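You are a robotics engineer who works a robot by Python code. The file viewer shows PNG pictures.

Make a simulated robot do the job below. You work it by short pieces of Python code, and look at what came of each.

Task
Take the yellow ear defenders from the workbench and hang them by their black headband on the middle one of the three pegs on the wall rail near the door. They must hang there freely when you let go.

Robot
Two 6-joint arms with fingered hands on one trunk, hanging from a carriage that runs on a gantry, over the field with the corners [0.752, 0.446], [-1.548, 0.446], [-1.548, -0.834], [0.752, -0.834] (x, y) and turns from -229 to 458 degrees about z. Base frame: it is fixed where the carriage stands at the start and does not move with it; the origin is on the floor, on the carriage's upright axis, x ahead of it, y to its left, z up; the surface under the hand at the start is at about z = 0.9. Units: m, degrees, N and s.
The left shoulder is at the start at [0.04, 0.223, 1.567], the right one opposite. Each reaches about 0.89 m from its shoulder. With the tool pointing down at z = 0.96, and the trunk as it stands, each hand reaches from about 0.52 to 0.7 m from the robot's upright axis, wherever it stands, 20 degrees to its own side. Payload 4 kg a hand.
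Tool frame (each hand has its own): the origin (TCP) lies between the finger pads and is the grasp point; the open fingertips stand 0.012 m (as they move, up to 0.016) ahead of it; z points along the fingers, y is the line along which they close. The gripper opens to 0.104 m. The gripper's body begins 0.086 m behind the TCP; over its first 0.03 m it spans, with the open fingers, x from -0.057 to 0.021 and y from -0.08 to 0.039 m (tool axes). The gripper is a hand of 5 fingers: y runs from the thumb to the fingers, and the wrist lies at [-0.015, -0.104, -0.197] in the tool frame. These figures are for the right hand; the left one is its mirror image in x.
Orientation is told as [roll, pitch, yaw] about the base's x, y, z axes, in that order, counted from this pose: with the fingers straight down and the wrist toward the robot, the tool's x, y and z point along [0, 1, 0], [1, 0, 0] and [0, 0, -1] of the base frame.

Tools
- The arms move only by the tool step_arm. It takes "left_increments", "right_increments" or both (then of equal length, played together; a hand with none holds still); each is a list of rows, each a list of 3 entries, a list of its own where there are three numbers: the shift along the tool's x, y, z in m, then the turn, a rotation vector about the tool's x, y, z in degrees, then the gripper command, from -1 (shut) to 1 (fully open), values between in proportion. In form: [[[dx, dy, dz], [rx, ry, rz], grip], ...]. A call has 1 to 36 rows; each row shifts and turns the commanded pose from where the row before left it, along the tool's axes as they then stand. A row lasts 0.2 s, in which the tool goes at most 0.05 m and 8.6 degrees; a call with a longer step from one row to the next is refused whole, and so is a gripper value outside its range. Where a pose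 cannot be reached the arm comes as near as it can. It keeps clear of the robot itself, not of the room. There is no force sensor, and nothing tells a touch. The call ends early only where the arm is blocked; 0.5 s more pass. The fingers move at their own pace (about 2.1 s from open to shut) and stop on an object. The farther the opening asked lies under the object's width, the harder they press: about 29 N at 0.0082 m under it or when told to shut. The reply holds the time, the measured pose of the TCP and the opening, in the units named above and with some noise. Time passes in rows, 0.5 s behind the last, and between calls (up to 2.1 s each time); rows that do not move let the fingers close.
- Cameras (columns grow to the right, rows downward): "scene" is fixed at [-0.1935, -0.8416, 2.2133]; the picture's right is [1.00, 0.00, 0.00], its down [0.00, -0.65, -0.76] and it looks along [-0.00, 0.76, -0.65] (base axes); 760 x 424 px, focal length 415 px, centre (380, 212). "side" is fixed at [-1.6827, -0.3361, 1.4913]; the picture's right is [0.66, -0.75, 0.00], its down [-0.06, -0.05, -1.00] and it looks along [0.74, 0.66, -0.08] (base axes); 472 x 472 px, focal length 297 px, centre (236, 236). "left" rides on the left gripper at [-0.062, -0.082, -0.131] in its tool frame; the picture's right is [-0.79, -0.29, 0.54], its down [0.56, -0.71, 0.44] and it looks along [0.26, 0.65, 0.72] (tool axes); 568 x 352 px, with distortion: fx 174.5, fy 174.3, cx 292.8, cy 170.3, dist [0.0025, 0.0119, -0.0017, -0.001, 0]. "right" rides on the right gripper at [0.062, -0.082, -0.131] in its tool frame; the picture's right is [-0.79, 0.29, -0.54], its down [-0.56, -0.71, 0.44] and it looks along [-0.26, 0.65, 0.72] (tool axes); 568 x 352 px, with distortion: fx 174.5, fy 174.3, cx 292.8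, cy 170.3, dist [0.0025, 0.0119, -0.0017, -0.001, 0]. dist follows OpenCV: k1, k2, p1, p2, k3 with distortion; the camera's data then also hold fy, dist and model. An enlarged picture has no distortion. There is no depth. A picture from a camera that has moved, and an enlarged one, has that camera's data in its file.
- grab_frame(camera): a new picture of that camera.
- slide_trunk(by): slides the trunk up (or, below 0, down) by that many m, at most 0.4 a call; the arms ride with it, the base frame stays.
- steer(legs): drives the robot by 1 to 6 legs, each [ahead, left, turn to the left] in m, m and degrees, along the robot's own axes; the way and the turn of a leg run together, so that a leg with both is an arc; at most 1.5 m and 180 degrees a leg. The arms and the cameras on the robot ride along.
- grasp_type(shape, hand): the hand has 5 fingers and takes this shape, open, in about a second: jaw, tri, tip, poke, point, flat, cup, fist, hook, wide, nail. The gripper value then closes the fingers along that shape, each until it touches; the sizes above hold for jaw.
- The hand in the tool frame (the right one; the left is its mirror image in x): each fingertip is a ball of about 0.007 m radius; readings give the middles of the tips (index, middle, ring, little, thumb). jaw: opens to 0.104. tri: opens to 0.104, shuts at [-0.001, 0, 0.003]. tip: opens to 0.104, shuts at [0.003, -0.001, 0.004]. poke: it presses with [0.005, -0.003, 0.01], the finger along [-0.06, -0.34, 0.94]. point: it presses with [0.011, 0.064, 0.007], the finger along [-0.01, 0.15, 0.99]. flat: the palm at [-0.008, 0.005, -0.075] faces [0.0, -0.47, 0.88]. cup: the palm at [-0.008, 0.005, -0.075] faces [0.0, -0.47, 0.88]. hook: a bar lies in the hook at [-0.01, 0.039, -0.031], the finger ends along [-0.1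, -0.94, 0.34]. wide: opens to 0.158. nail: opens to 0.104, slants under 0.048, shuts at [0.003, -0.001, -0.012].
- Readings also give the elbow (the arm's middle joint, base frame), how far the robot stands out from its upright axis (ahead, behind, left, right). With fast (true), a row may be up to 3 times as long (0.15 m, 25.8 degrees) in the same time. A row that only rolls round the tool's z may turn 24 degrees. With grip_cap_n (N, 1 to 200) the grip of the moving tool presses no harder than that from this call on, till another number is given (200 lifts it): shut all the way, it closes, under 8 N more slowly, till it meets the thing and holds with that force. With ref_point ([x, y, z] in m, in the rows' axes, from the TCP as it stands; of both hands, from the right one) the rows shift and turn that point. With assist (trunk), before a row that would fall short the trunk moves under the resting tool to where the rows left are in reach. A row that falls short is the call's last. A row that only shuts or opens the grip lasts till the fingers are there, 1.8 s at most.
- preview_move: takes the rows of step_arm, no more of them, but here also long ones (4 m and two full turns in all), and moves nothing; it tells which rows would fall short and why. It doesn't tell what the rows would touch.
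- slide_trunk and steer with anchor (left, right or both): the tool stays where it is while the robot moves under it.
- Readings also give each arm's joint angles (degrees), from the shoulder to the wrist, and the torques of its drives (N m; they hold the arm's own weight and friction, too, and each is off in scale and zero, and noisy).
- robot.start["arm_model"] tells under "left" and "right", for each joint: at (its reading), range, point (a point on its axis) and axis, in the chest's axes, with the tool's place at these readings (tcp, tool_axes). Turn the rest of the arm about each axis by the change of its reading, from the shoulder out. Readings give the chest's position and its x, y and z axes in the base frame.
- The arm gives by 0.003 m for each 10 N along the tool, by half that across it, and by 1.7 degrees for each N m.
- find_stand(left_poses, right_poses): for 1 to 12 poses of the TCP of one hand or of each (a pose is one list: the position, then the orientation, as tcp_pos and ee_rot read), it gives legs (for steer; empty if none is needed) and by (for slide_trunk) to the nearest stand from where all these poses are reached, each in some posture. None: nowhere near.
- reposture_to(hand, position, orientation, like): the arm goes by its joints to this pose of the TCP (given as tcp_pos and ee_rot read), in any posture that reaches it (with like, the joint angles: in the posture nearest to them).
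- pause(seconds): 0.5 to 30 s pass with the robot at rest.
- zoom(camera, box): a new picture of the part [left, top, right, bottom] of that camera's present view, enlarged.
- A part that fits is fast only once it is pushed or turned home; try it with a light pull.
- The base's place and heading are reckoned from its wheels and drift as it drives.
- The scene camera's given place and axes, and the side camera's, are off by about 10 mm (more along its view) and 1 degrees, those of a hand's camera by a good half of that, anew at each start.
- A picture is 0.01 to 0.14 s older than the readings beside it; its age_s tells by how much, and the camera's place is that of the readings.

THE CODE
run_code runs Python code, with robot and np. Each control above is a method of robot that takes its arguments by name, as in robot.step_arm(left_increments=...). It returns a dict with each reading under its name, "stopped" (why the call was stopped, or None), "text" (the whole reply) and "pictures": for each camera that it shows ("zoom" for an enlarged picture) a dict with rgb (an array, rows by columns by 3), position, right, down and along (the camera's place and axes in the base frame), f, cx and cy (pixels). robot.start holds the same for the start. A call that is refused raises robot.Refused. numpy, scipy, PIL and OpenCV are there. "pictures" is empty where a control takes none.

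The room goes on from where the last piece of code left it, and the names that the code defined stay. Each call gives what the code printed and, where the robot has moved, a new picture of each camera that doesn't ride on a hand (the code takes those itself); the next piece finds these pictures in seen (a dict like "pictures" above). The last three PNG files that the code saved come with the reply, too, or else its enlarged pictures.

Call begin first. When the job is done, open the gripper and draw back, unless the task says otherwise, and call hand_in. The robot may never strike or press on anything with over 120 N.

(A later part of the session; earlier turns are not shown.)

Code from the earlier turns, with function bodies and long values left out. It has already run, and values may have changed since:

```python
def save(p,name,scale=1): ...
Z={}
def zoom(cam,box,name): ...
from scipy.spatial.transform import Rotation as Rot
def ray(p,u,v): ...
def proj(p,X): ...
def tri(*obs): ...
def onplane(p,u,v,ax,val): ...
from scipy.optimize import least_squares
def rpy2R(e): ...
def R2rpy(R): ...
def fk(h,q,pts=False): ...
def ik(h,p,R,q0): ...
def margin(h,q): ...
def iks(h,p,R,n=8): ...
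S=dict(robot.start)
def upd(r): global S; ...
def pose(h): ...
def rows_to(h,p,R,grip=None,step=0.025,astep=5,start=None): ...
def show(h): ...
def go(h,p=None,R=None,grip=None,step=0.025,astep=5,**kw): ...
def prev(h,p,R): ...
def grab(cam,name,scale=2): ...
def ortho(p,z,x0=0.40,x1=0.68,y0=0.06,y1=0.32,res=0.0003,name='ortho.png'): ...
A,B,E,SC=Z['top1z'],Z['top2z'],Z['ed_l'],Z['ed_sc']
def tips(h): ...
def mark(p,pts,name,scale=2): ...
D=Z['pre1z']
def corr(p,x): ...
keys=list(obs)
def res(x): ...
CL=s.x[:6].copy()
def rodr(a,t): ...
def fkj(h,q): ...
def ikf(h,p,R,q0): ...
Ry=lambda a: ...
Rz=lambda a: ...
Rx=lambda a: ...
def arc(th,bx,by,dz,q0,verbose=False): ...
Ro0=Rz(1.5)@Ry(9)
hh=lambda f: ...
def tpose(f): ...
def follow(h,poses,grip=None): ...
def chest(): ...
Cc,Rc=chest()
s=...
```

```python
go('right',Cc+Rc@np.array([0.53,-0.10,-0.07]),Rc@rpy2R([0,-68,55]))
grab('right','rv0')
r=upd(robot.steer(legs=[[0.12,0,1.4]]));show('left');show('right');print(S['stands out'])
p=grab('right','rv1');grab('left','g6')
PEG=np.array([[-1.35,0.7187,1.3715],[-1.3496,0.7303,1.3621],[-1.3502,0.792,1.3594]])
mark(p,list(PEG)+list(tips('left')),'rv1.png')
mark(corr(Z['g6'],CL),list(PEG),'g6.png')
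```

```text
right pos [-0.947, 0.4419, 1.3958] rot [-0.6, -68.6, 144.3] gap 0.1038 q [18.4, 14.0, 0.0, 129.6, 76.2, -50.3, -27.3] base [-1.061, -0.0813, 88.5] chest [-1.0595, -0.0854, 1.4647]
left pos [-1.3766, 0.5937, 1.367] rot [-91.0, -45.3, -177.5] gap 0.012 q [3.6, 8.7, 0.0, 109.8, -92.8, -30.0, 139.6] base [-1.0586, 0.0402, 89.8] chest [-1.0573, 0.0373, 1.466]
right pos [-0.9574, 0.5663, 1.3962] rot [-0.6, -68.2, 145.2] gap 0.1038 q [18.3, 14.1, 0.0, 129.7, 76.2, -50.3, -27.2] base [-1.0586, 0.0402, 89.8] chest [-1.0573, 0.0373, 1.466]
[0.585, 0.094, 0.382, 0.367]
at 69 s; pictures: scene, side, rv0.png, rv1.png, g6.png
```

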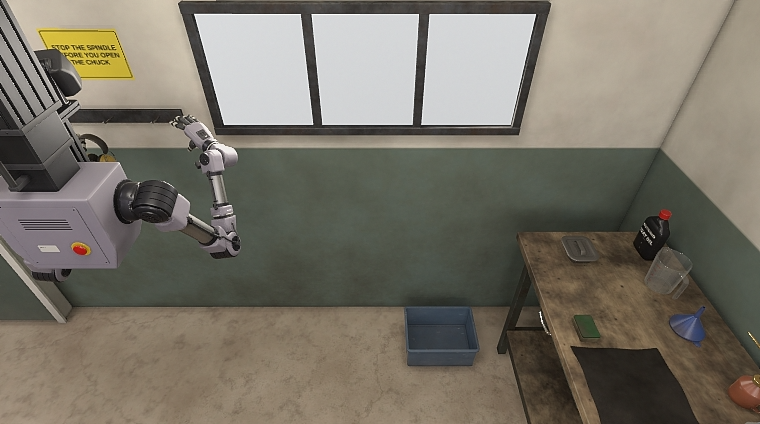

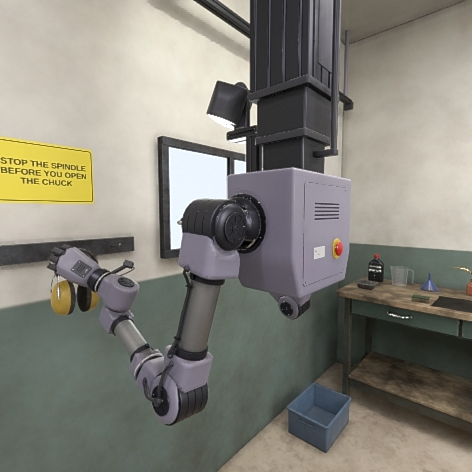

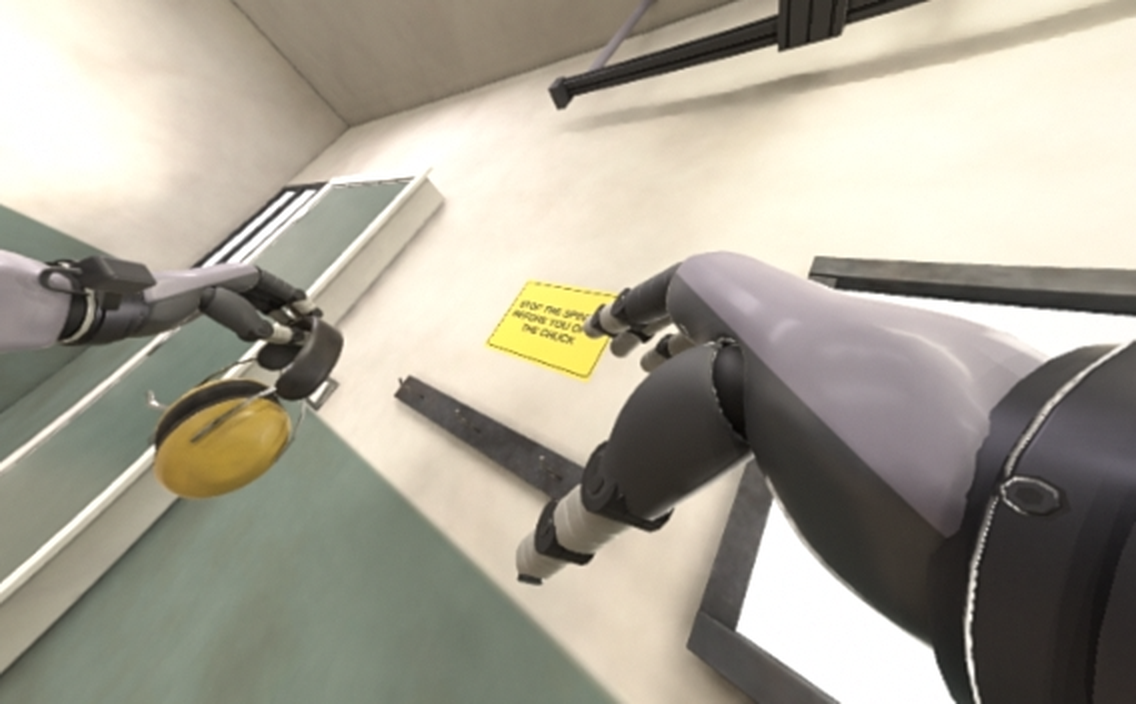

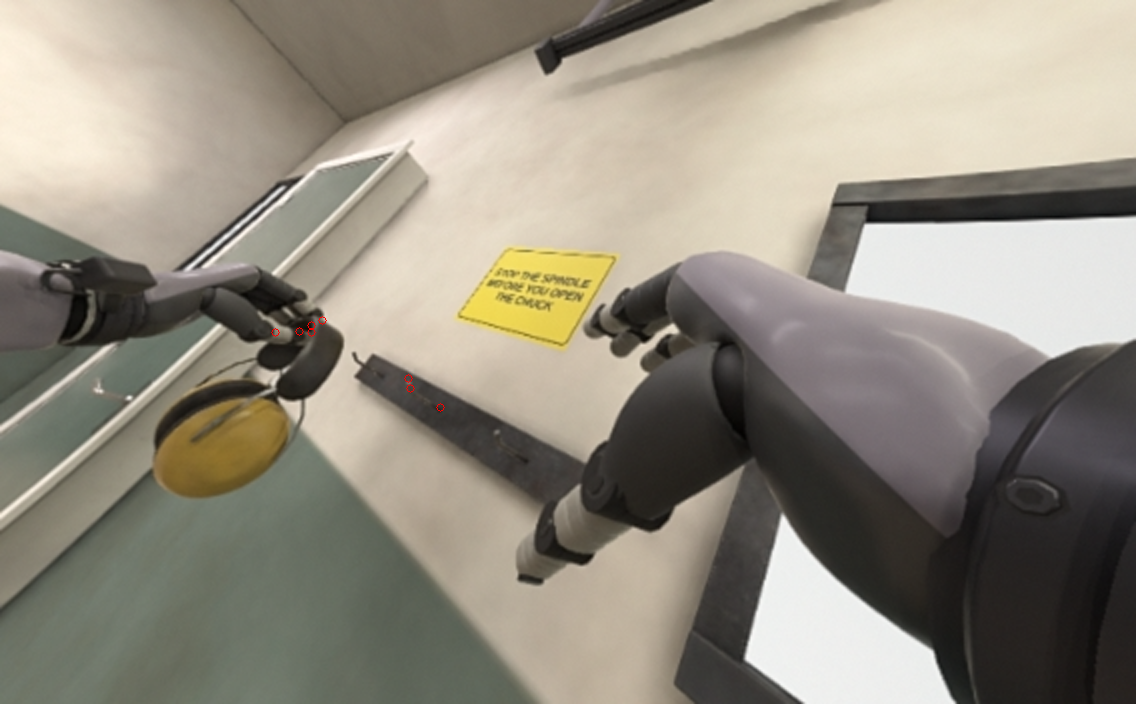

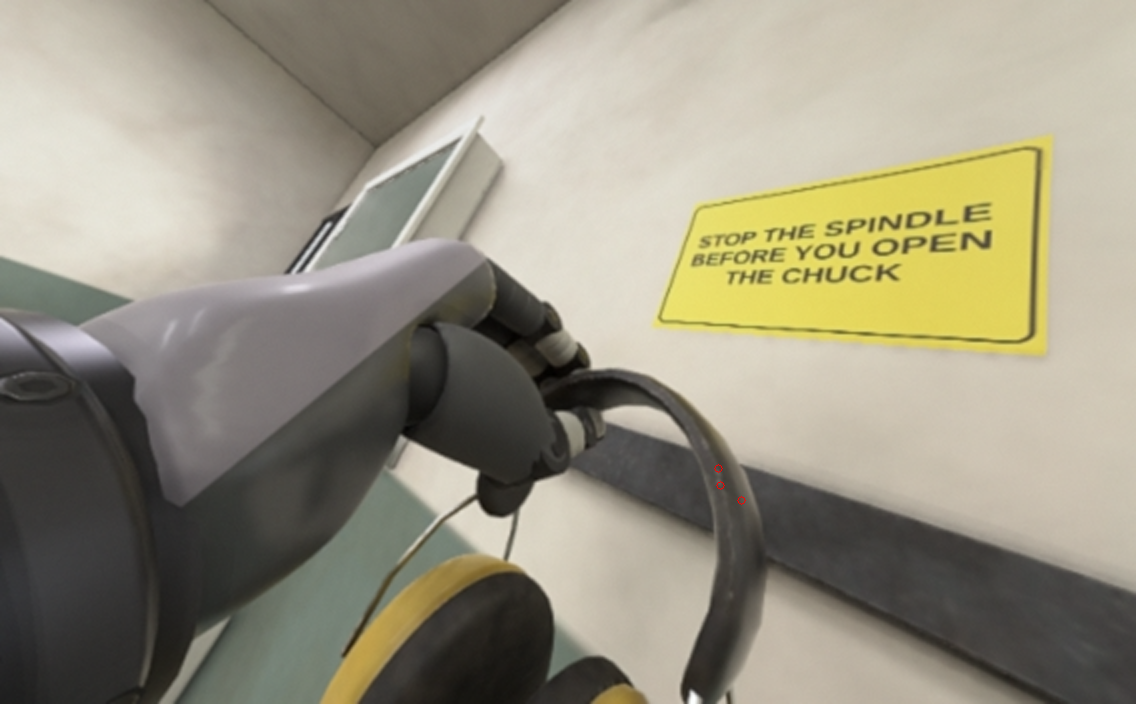

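```python
r=upd(robot.slide_trunk(by=0.025))
r=upd(robot.steer(legs=[[0.04,0,0]]))
r=upd(robot.steer(legs=[[0.045,0,0]],anchor='left'));show('left');show('right');print(S['stands out'])
def zat(cam,X,hw,hh_,name,scale=2):
    p=robot.grab_frame(camera=cam)['pictures'][cam];u,v=proj(p,X);H,W=p['rgb'].shape[:2]
    u=min(max(u,hw),W-hw);v=min(max(v,hh_),H-hh_)
    z=zoom(cam,[int(u-hw),int(v-hh_),int(u+hw),int(v+hh_)],name);save(z,name+'.png',scale);return z
P,R=pose('left')
zat('left',P+[0.035,0,-0.05],140,87,'La')
zat('right',P+[0.035,0.04,-0.07],100,62,'Ra')
zat('right',PEG[1],48,30,'Rp')
```

```text
left pos [-1.3752, 0.6335, 1.3922] rot [-91.1, -45.4, -177.5] gap 0.0121 q [-3.3, 9.4, 0.0, 118.3, -89.8, -31.3, 136.4] base [-1.058, 0.1161, 90.0] chest [-1.0573, 0.1219, 1.4875]
right pos [-0.9567, 0.6524, 1.4211] rot [-0.7, -68.2, 145.3] gap 0.1038 q [18.7, 14.1, 0.0, 129.7, 75.9, -50.5, -26.7] base [-1.058, 0.1161, 90.0] chest [-1.0573, 0.1219, 1.4875]
[0.586, 0.094, 0.381, 0.367]
La {'f': 355.6, 'cx': 261.1, 'cy': -15.9} (351, 568, 3)
Ra {'f': 494.0, 'cx': 716.6, 'cy': 113.7} (351, 568, 3)
Rp {'f': 1020.6, 'cx': 994.4, 'cy': 71.6} (351, 568, 3)
at 72 s; pictures: scene, side, La.png, Ra.png, Rp.png
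```

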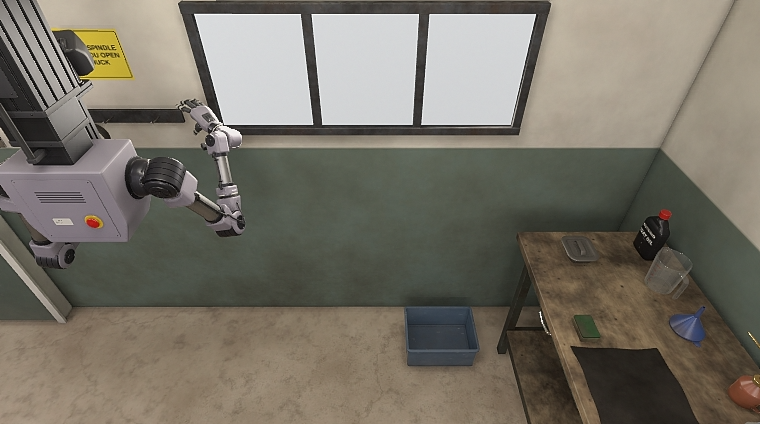

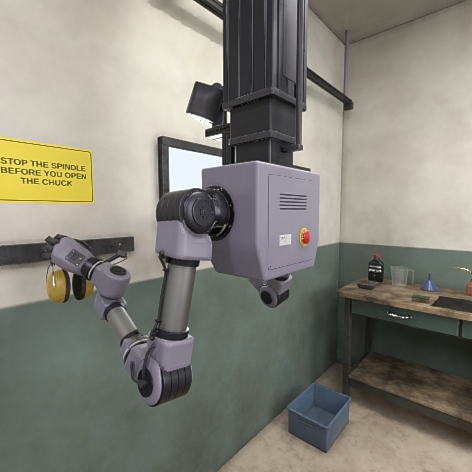

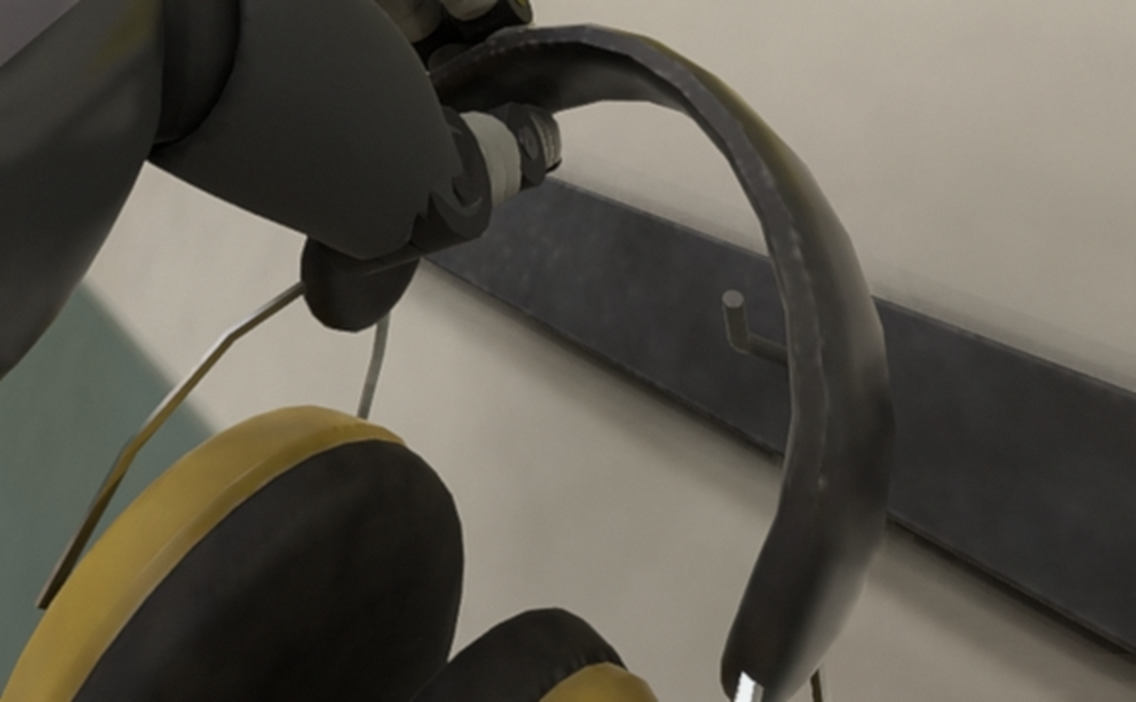

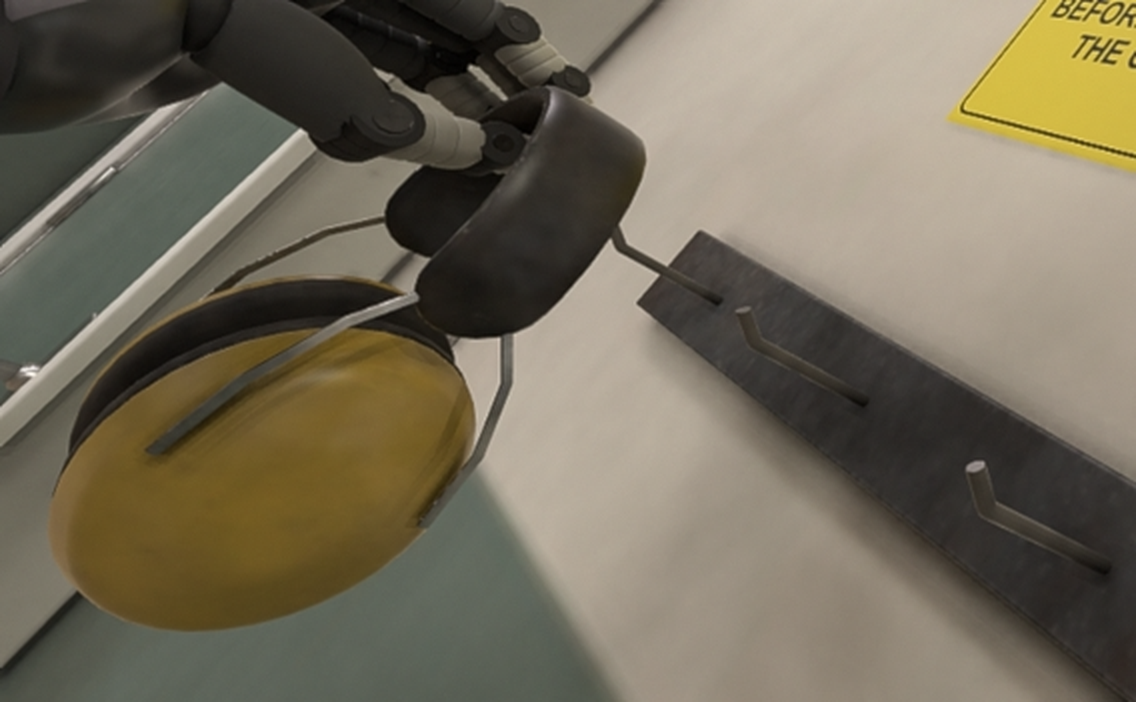

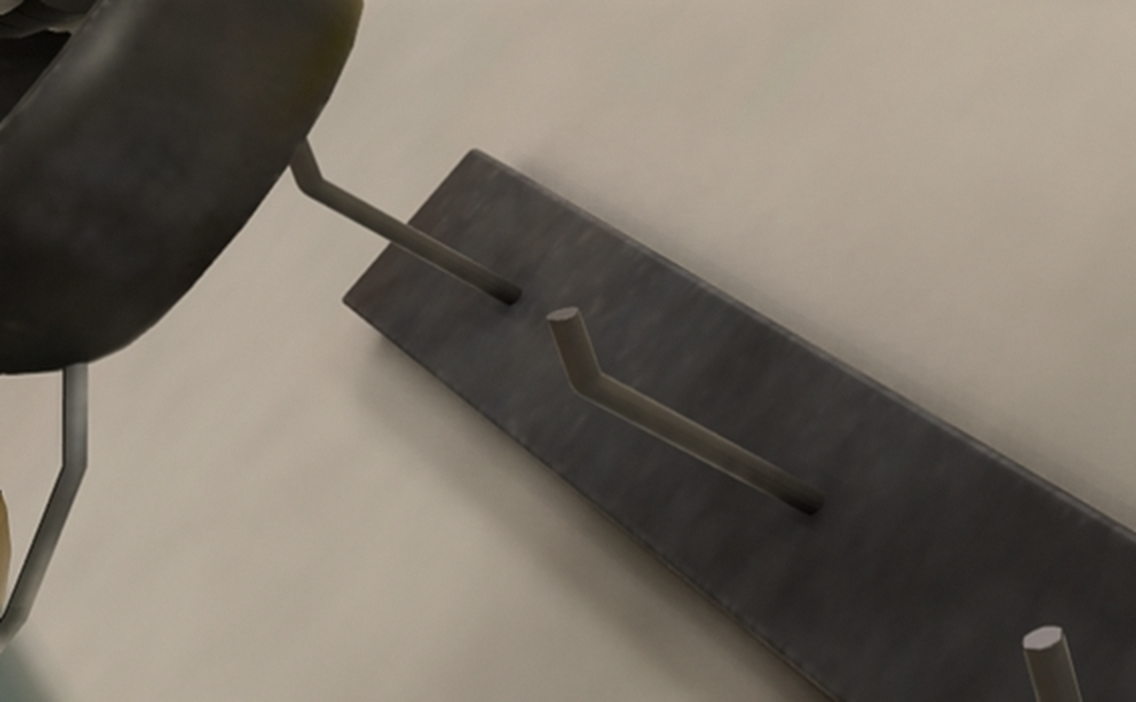

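```python
La,Ra,Rp=corr(Z['La'],CL),Z['Ra'],Z['Rp']
h2=lambda p,u,v:(p,u/2,v/2)
print('tip',tri(h2(La,733,298),h2(Rp,563,314)))
print('bend',tri(h2(La,739,343),h2(Rp,586,384)))
print('wire R start near',tri(h2(La,748,676),h2(Ra,417,298)))
print('wire R start far',tri(h2(La,817,668),h2(Ra,507,335)))
print('wire L start near',tri(h2(La,303,288),h2(Ra,385,221)))
print('wire L bend near',tri(h2(La,232,333),h2(Ra,328,233)))
Oo=np.array([0.501,0.194,0.937])
for k,X in dict(zip(keys,s.x[6:].reshape(-1,3))).items() if False else {'wl':[0.5083,0.2501,0.9703],'wr':[0.512,0.1384,0.9707],'ws':[0.5704,0.1438,0.9383]}.items():
    print(k,Ro0.T@(np.array(X)-Oo))
cB,cA,cE,cD=[corr(x,CL) for x in (B,A,E,D)]
X=tri(h2(cA,646,192),h2(cB,624,240),h2(cD,371,245));print('low start R',X,Ro0.T@(X[0]-Oo))
X=tri(h2(cA,690,143),h2(cD,336,204),(cE,303,82));print('bend R',X,Ro0.T@(X[0]-Oo))
print(pose('left'))
```

```text
tip (array([-1.3493,  0.7233,  1.3701]), [0.0016, 0.0016])
bend (array([-1.349 ,  0.7364,  1.3594]), [0.0012, 0.0012])
wire R start near (array([-1.2987,  0.6219,  1.3315]), [0.0015, 0.0015])
wire R start far (array([-1.2962,  0.6464,  1.3306]), [0.0, 0.0])
wire L start near (array([-1.4069,  0.6238,  1.3368]), [0.0023, 0.0023])
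wire L bend near (array([-1.4134,  0.6157,  1.3237]), [0.0021, 0.0021])
wl [0.0034 0.0559 0.0343]
wr [ 0.0042 -0.0559  0.0348]
ws [ 0.067  -0.052   0.0119]
low start R (array([0.5627, 0.1433, 0.9142]), [0.0005, 0.0008, 0.0013]) [ 0.0632 -0.0523 -0.0131]
bend R (array([0.5602, 0.1399, 0.9483]), [0.0011, 0.0003, 0.0011]) [ 0.0553 -0.0557  0.0202]
(array([-1.3752,  0.6335,  1.3922]), array([[-0.7121, -0.7015, -0.03  ],
       [-0.0119, -0.0306,  0.9995],
       [-0.702 ,  0.712 ,  0.0135]]))
at 72 s; pictures: none, as the robot has not moved
```

```python
# (feature, side v sign, w sign(+ = near hand), pic, u, v) in 2x pixels
ob=[('e',1,1,'L',41,606),('b1',1,1,'L',232,333),('b2',1,1,'L',128,452),('s',1,1,'L',303,288),
('e',-1,1,'R',150,451),('e',-1,-1,'R',422,525),('s',-1,1,'R',417,298),('s',-1,-1,'R',507,335),('b1',-1,1,'R',345,321),('b1',-1,-1,'R',506,383),
('b2',-1,1,'R',250,378),('b2',-1,-1,'R',473,466),('s',1,1,'R',385,221),('b1',1,1,'R',328,233),('b2',1,1,'R',245,270),('s',-1,1,'L',748,676),('s',1,-1,'L',384,318)]
Rn=Rz(90)@Ry(-90)
def model(x): return {'e':np.array([0,0.0559,0.0345]),'s':x[0:3],'b1':x[3:6],'b2':x[6:9]}
def res2(x):
    O=x[:3];Ro=Rot.from_rotvec(x[3:6]).as_matrix()@Rn;m=model(x[6:15]);cr=x[15:21];r=[cr[:3]/0.004,cr[3:]/0.01,(x[6:9]-[0.062,0.052,0.0125])/0.002]
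    for f,sv,sw,c,u,v in ob:
        p=La if c=='L' else corr(Ra,cr)
        r.append((proj(p,O+Ro@(m[f]*[1,sv,sw]))-[u/2,v/2])/1.5)
    for X,a,b in [(x[21:24],(733,298),(563,314)),(x[24:27],(739,343),(586,384))]:
        r.append((proj(La,X)-np.array(a)/2)/1.);r.append((proj(corr(Rp,cr),X)-np.array(b)/2)/2.)
    return np.concatenate(r)
x0=np.r_[-1.35,0.634,1.27,0,0,0,0.062,0.052,0.0125,0.052,0.056,0.02,0.025,0.057,0.032,np.zeros(6),PEG[0],PEG[1]]
s2=least_squares(res2,x0,loss='soft_l1');x=s2.x
print('O',x[:3],'tilt',np.degrees(x[3:6]),'model',x[6:15],'camR',x[15:18],np.degrees(x[18:21]),'peg',x[21:]);print(np.round(res2(x),1))
CR=x[15:21].copy();Of=x[:3].copy();Rof=Rot.from_rotvec(x[3:6]).as_matrix()@Rn
tip,bend=x[21:24].copy(),x[24:27].copy()
root=onplane(corr(Rp,CR),812/2,503/2,0,tip[0]);print('root',root)
uc=0.075
def band(O,Ro,r=0.053,ws=(-0.018,0.018)): return [O+Ro@np.array([uc+r*np.cos(t),r*np.sin(t),w]) for w in ws for t in np.radians(np.arange(-90,91,15))]
print('crown',Of+Rof@[uc+0.053,0,0])
mark(La,band(Of,Rof)+[tip,bend,root],'La.png');mark(corr(Ra,CR),band(Of,Rof)+[tip,bend,root]+list(tips('left')),'Ra.png')
```

```text
O [-1.3551  0.6348  1.2732] tilt [-1.1986  2.9154 -0.7338] model [0.0623 0.0533 0.0132 0.0496 0.0578 0.0223 0.0247 0.0603 0.0298] camR [ 0.0059 -0.001  -0.0028] [-0.1033  0.0175  0.3123] peg [-1.3502  0.7257  1.3716 -1.3499  0.739   1.3606]
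[ 1.5 -0.2 -0.7 -0.2  0.   0.5  0.1  0.7  0.4 -0.5  0.  -0.2  1.1  0.7
 -0.6  0.   1.8 -1.5 -3.   1.2  0.2  0.  -0.1  0.   0.7  1.6 -0.1  0.6
  0.7 -1.6  1.   0.1 -1.8  0.3 -0.2  0.1 -0.7 -0.5  0.6 -0.1 -0.   0.1
 -2.6 -0.1  0.2  0.1 -0.2  0.1 -0.3 -0.2  0.4]
root [-1.3502  0.7985  1.3594]
crown [-1.3485  0.6375  1.401 ]
at 72 s; pictures: La.png, Ra.png
```

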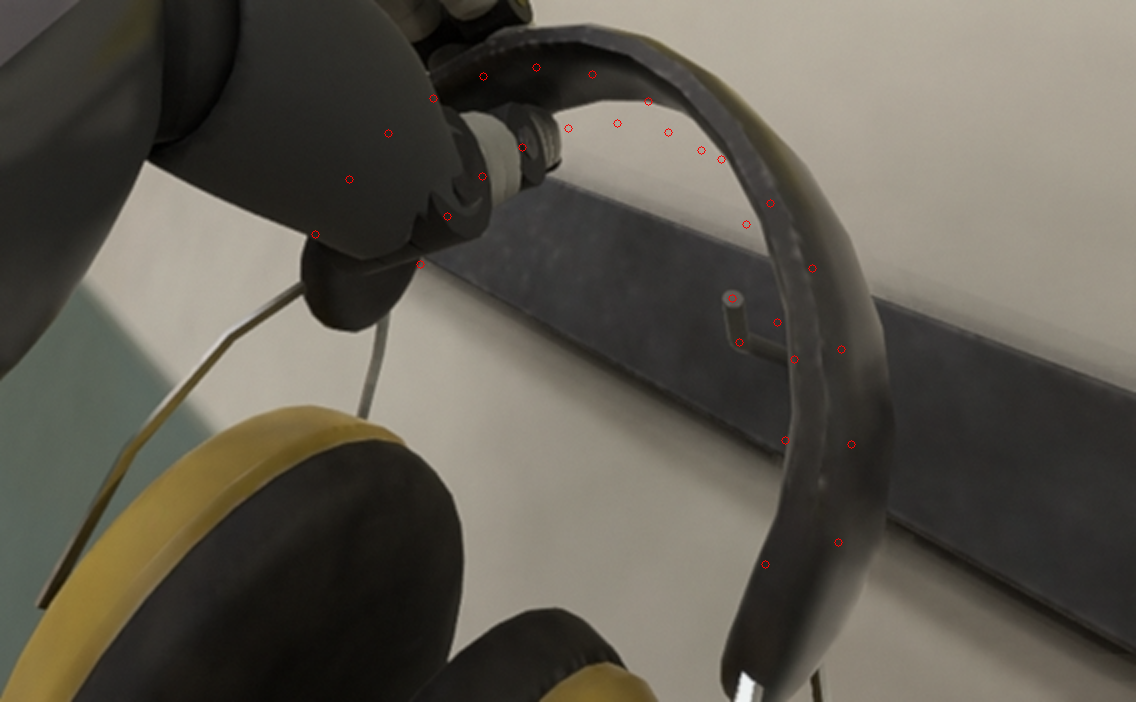

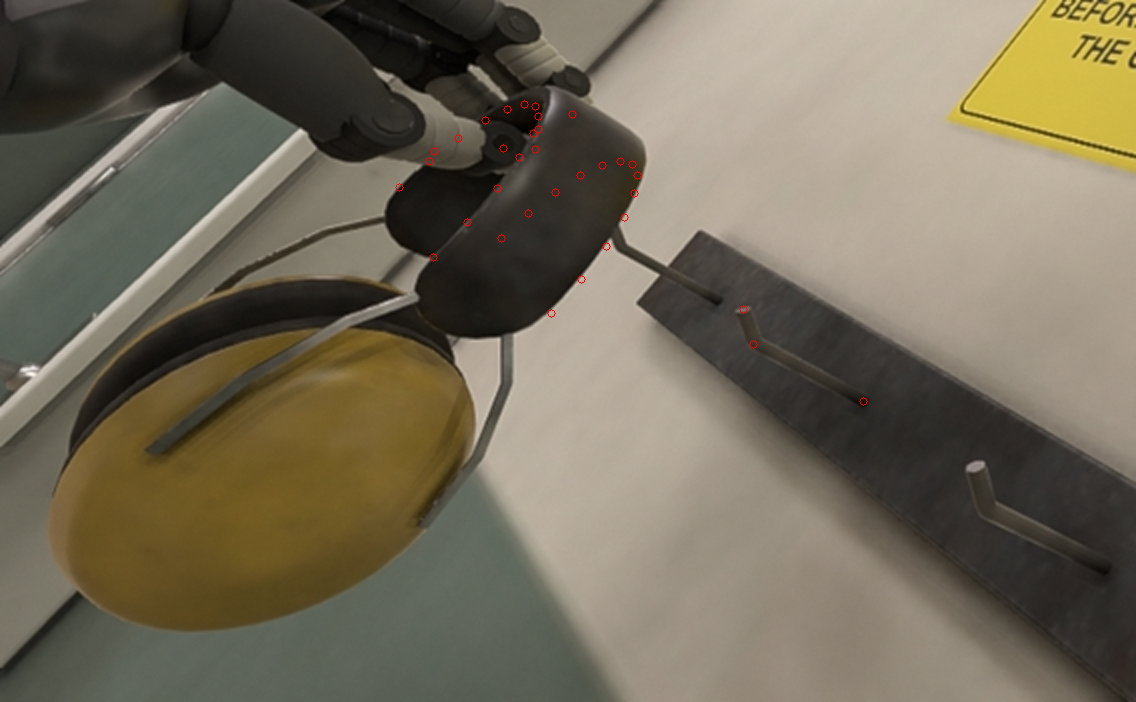

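```python
P,R=pose('left');cRa=corr(Ra,CR)
for a,b in [((535,140),(500,148)),((465,178),(393,118))]:
    X=tri(h2(La,*a),h2(cRa,*b));print(X,R.T@(X[0]-P))
print(S['left_fingertips'])
rs=Z['rail_sc'];f=onplane(rs,360,181,1,0.792);print('rail thickness',onplane(rs,363,174,2,f[2])[1]-0.792)
uc=0.0825
mark(La,band(Of,Rof,ws=(-0.0175,0.0175))+[tip,bend,root],'La.png')
pO=R.T@(Of-P);RO=R.T@Rof     # object in tool frame
Rt=Rn@RO.T                    # tool orientation with the object upright and parallel to the wall
print(R2rpy(Rt), 'arch centre rel TCP',Rt@(pO+RO@[uc,0,0]))
```

```text
(array([-1.3582,  0.6225,  1.3844]), [0.002, 0.002]) [-0.0065 -0.0171 -0.0116]
(array([-1.3461,  0.5928,  1.3749]), [0.0002, 0.0002]) [-0.0081 -0.0315 -0.0418]
[[-0.0069, 0.0122, 0.0035], [0.0102, 0.0133, 0.002], [0.0275, 0.0124, 0.001], [0.0454, 0.0108, -0.0121], [-0.001, -0.0071, 0.0]]
rail thickness 0.01457176451332931
[ -92.5235  -42.4191 -175.7785] arch centre rel TCP [ 0.0261  0.0041 -0.0353]
at 72 s; pictures: La.png
```

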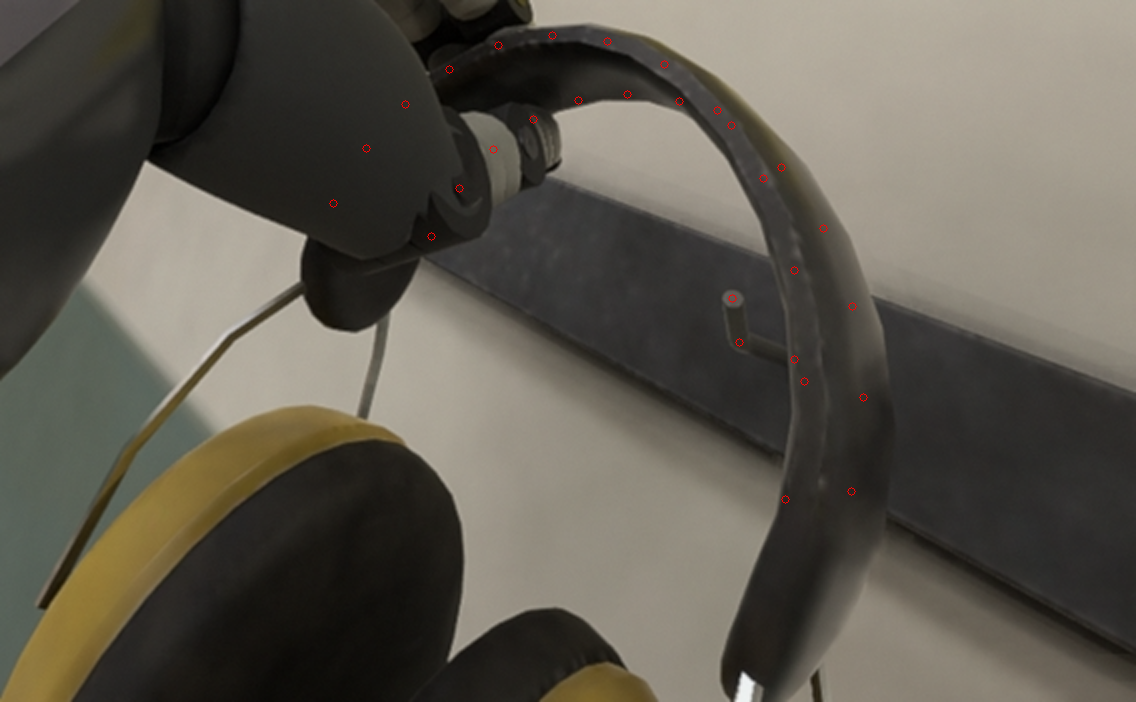

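```python
dA=Rt@(pO+RO@[uc,0,0])
pegpts=np.vstack([np.linspace(tip,bend,8),np.linspace(bend,root,20)])
th=np.vstack([np.linspace([0,-0.007,0,0.008],[0,-0.017,-0.012,0.009],6),np.linspace([0,-0.017,-0.012,0.009],[0,-0.032,-0.042,0.012],10),np.linspace([0,-0.032,-0.042,0.012],[0,-0.04,-0.09,0.017],10)])
def clear(Aw):
    Aw=np.array(Aw);T=Aw-dA;tw=th[:,:3]@Rt.T+T
    c1=(np.linalg.norm(tw[:,None]-pegpts[None],axis=2)-th[:,3:4]).min()-0.0035
    d=pegpts-Aw;rr=np.hypot(d[:,0],d[:,2]);c2=np.hypot(np.maximum(0,0.049-rr),np.maximum(0,np.abs(d[:,1])-0.0175)).min()-0.0035
    return round(c1,4),round(c2,4)
way=[(-1.369,0.69,1.342),(-1.369,0.72,1.342),(-1.369,0.74,1.342),(-1.369,0.762,1.342),(-1.366,0.762,1.333),(-1.361,0.762,1.325),(-1.355,0.762,1.320),(-1.350,0.762,1.318),(-1.350,0.762,1.3145)]
Cc,Rc=chest();q=S['left_joint angles']
for w in way:
    q,ok=ikf('left',Rc.T@(np.array(w)-dA-Cc),Rc.T@Rt,q);print(w,clear(w),ok,np.round(q))
go('left',np.array(way[0])-dA,Rt,step=0.008,astep=1)
def look(tag,z=1):
    P,R=pose('left');O=P+R@pO;Ro=R@RO
    a=corr(zat('left',P+[0.035,0,-0.03],110,68,'L'+tag),CL);b=corr(zat('right',P+[0.03,0.015,-0.04],75,46,'R'+tag),CR)
    mark(a,band(O,Ro,ws=(-0.0175,0.0175))[::2]+[tip,bend,root],'L'+tag+'.png');mark(b,band(O,Ro,ws=(-0.0175,0.0175))[::2]+[tip,bend,root],'R'+tag+'.png')
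    print('arch centre',O+Ro@[uc,0,0],S['left_fingertips'],S['left_joint torques'])
look('b')
```

```text
(-1.369, 0.69, 1.342) (np.float64(0.0445), np.float64(0.0194)) True [  4.  11.   0. 107. -94. -33. 147.]
(-1.369, 0.72, 1.342) (np.float64(0.0261), np.float64(0.0104)) True [  9.  11.   0. 101. -96. -32. 149.]
(-1.369, 0.74, 1.342) (np.float64(0.0178), np.float64(0.0104)) True [ 12.  10.   0.  97. -98. -32. 151.]
(-1.369, 0.762, 1.342) (np.float64(0.0107), np.float64(0.0185)) True [  15.   10.    0.   92. -101.  -31.  153.]
(-1.366, 0.762, 1.333) (np.float64(0.0118), np.float64(0.0136)) True [  15.   10.    0.   91. -103.  -32.  156.]
(-1.361, 0.762, 1.325) (np.float64(0.012), np.float64(0.0083)) True [  14.    9.    0.   91. -105.  -32.  158.]
(-1.355, 0.762, 1.32) (np.float64(0.0117), np.float64(0.0047)) True [  14.    8.    0.   90. -107.  -32.  159.]
(-1.35, 0.762, 1.318) (np.float64(0.0106), np.float64(0.003)) True [  14.    7.    0.   90. -108.  -32.  159.]
(-1.35, 0.762, 1.3145) (np.float64(0.0133), np.float64(-0.0005)) True [  14.    7.    0.   90. -109.  -32.  160.]
left pos [-1.396, 0.6863, 1.3774] rot [-92.3, -42.4, -176.0] gap 0.0122 q [4.2, 11.5, 0.0, 106.5, -93.5, -32.8, 146.3] base [-1.058, 0.1157, 90.0] chest [-1.0567, 0.1212, 1.4884]
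Lb {'f': 451.6, 'cx': 239.4, 'cy': -40.6} (351, 568, 3)
Rb {'f': 665.6, 'cx': 818.7, 'cy': 107.6} (351, 568, 3)
arch centre [-1.3699  0.6903  1.3421] [[-0.0069, 0.0122, 0.0035], [0.0099, 0.0143, 0.0036], [0.0273, 0.0128, 0.0019], [0.0454, 0.0108, -0.0121], [0.0003, -0.0061, 0.0003]] [9.91, 3.44, 0.06, 8.52, -0.29, -0.06, 0.07]
at 74 s; pictures: scene, side, Lb.png, Rb.png
```

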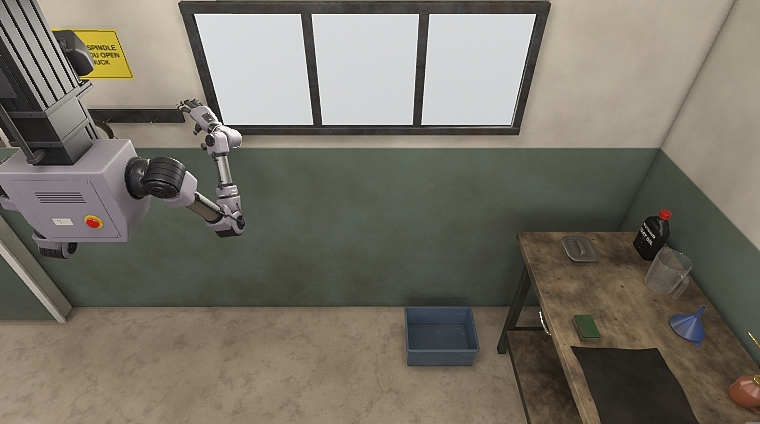

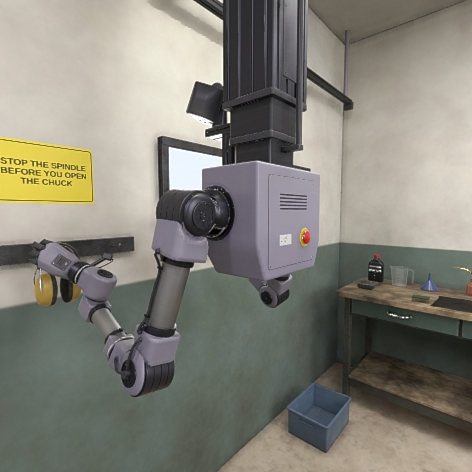

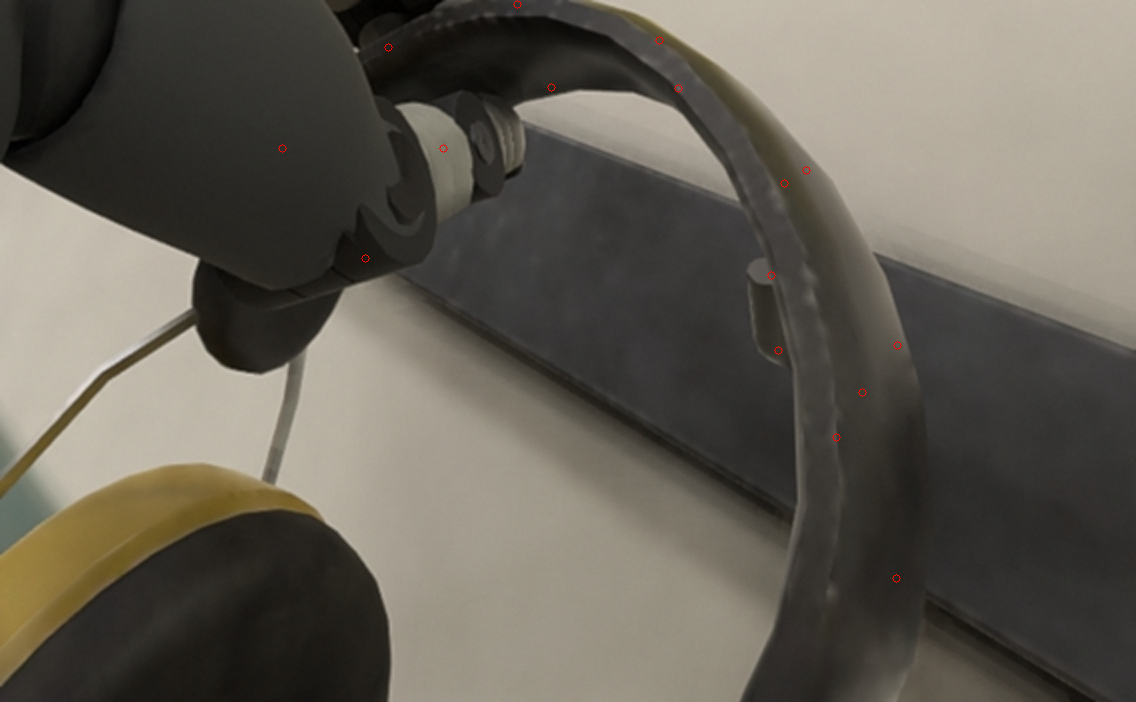

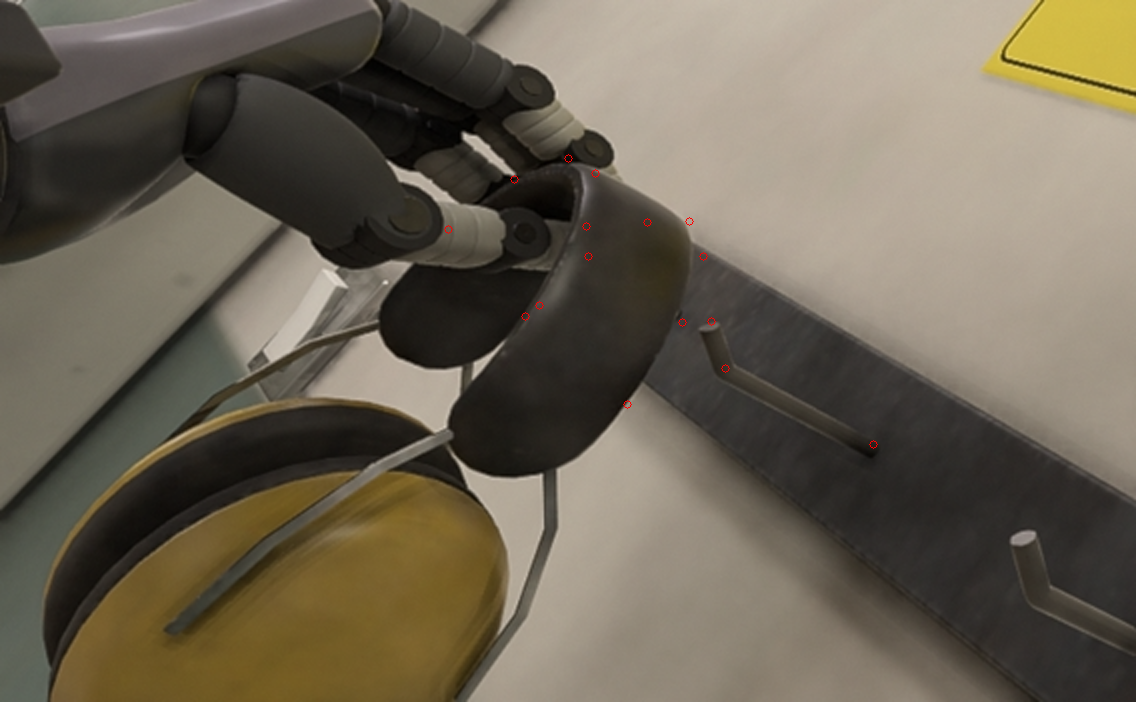

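```python
go('left',np.array([-1.369,0.74,1.342])-dA,Rt,step=0.005,astep=1)
look('c')
```

```text
left pos [-1.3944, 0.7353, 1.3768] rot [-92.9, -42.5, -175.6] gap 0.0122 q [11.7, 10.4, 0.0, 96.9, -98.9, -31.5, 151.7] base [-1.058, 0.1157, 90.0] chest [-1.0567, 0.1212, 1.4884]
Lc {'f': 451.6, 'cx': 239.4, 'cy': -43.2} (351, 568, 3)
Rc {'f': 664.9, 'cx': 746.4, 'cy': 69.5} (351, 568, 3)
arch centre [-1.3683  0.7395  1.3415] [[-0.0069, 0.0122, 0.0035], [0.0099, 0.0143, 0.0036], [0.0273, 0.0128, 0.0019], [0.0454, 0.0108, -0.0121], [0.0003, -0.0061, 0.0003]] [12.65, 3.03, 0.01, 8.54, -0.25, -0.21, 0.09]
at 77 s; pictures: scene, side, Lc.png, Rc.png
```

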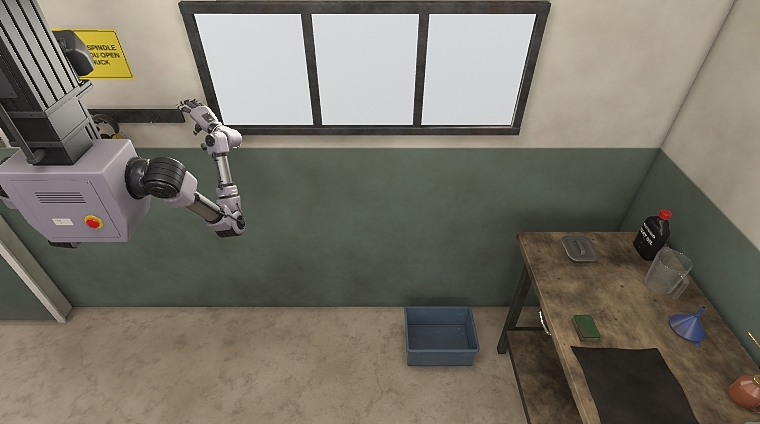

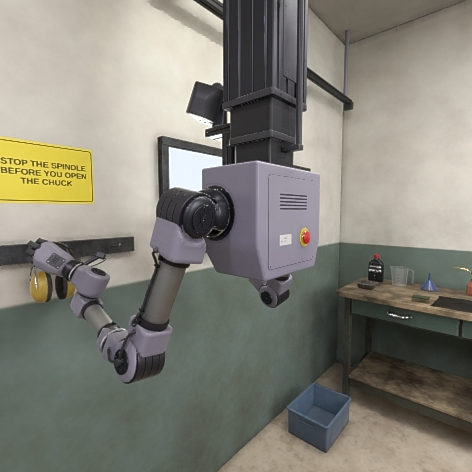

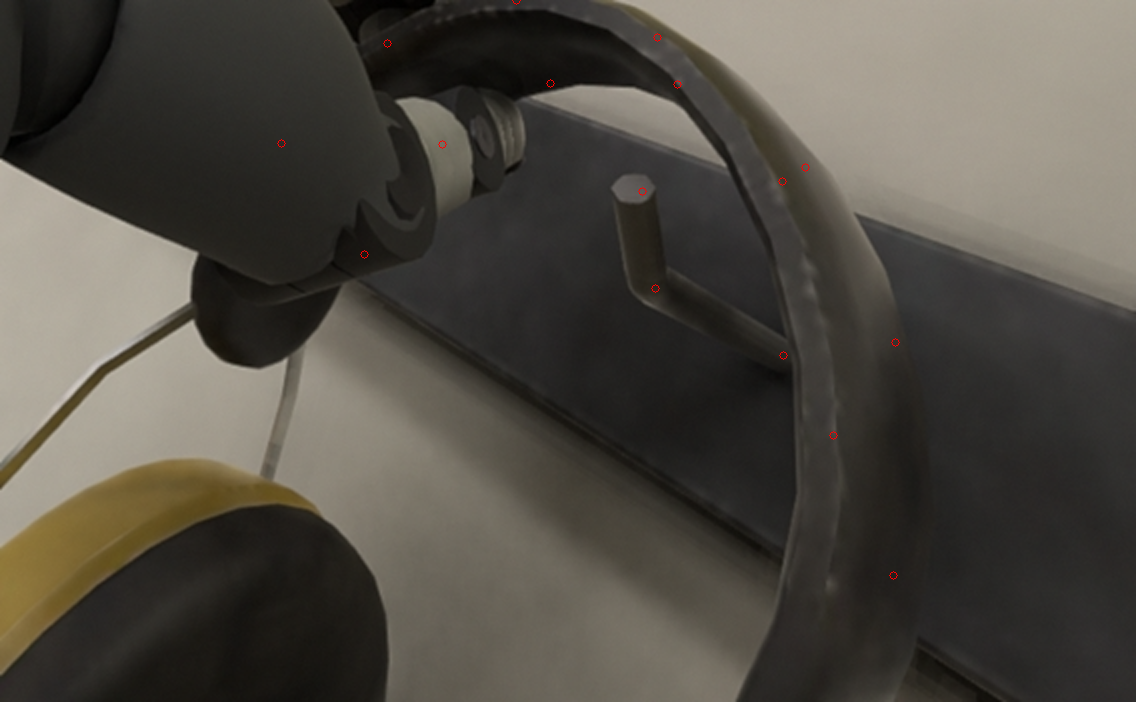

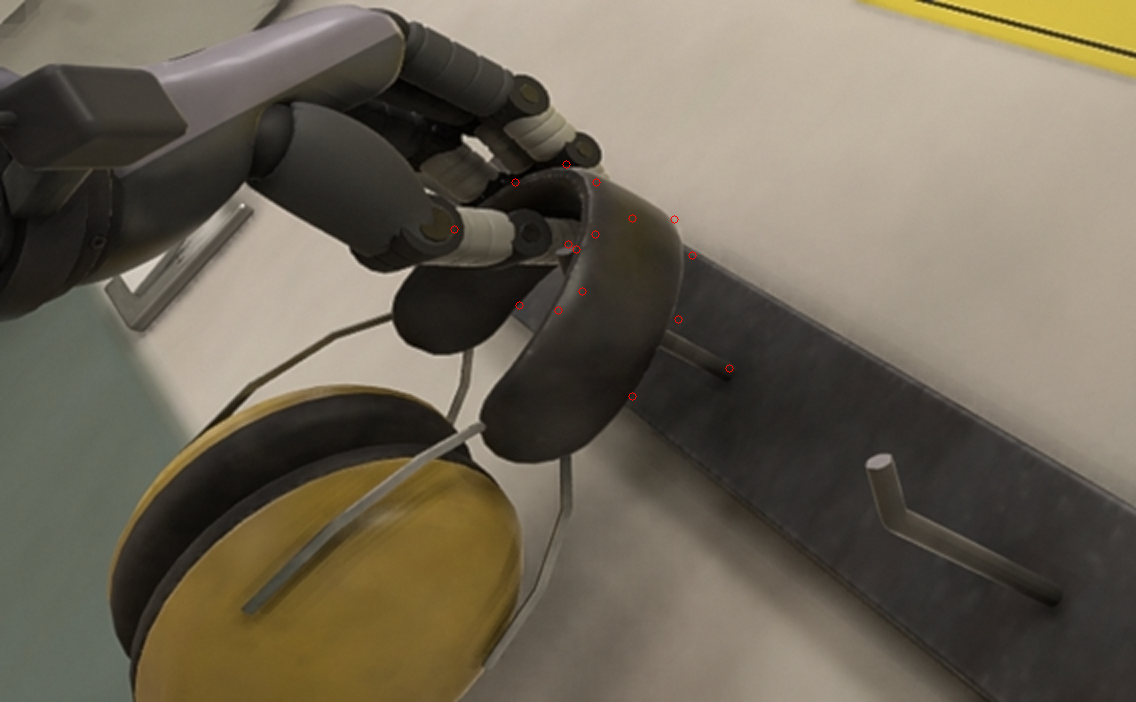

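```python
way=[(-1.369,0.745,1.342),(-1.369,0.75,1.341),(-1.369,0.755,1.340),(-1.368,0.76,1.338),(-1.367,0.762,1.333),(-1.3645,0.762,1.329),(-1.362,0.762,1.326),(-1.359,0.762,1.323),(-1.356,0.762,1.321),(-1.352,0.762,1.320)]
follow('left',[(np.array(w)-dA,Rt) for w in way])
look('d')
```

```text
left pos [-1.3793, 0.7566, 1.3556] rot [-92.1, -42.2, -175.6] gap 0.0123 q [14.0, 7.3, 0.0, 90.8, -106.8, -32.2, 157.6] base [-1.058, 0.1157, 90.0] chest [-1.0567, 0.121, 1.4884]
Ld {'f': 451.6, 'cx': 244.5, 'cy': -45.7} (351, 568, 3)
Rd {'f': 664.9, 'cx': 731.8, 'cy': 23.8} (351, 568, 3)
arch centre [-1.3531  0.7607  1.3204] [[-0.0069, 0.0122, 0.0035], [0.0099, 0.0143, 0.0036], [0.0275, 0.012, 0.0016], [0.0454, 0.0108, -0.0121], [-0.0006, -0.0068, 0.001]] [13.2, 2.17, 0.05, 8.96, -0.27, -0.28, 0.07]
at 79 s; pictures: scene, side, Ld.png, Rd.png
```

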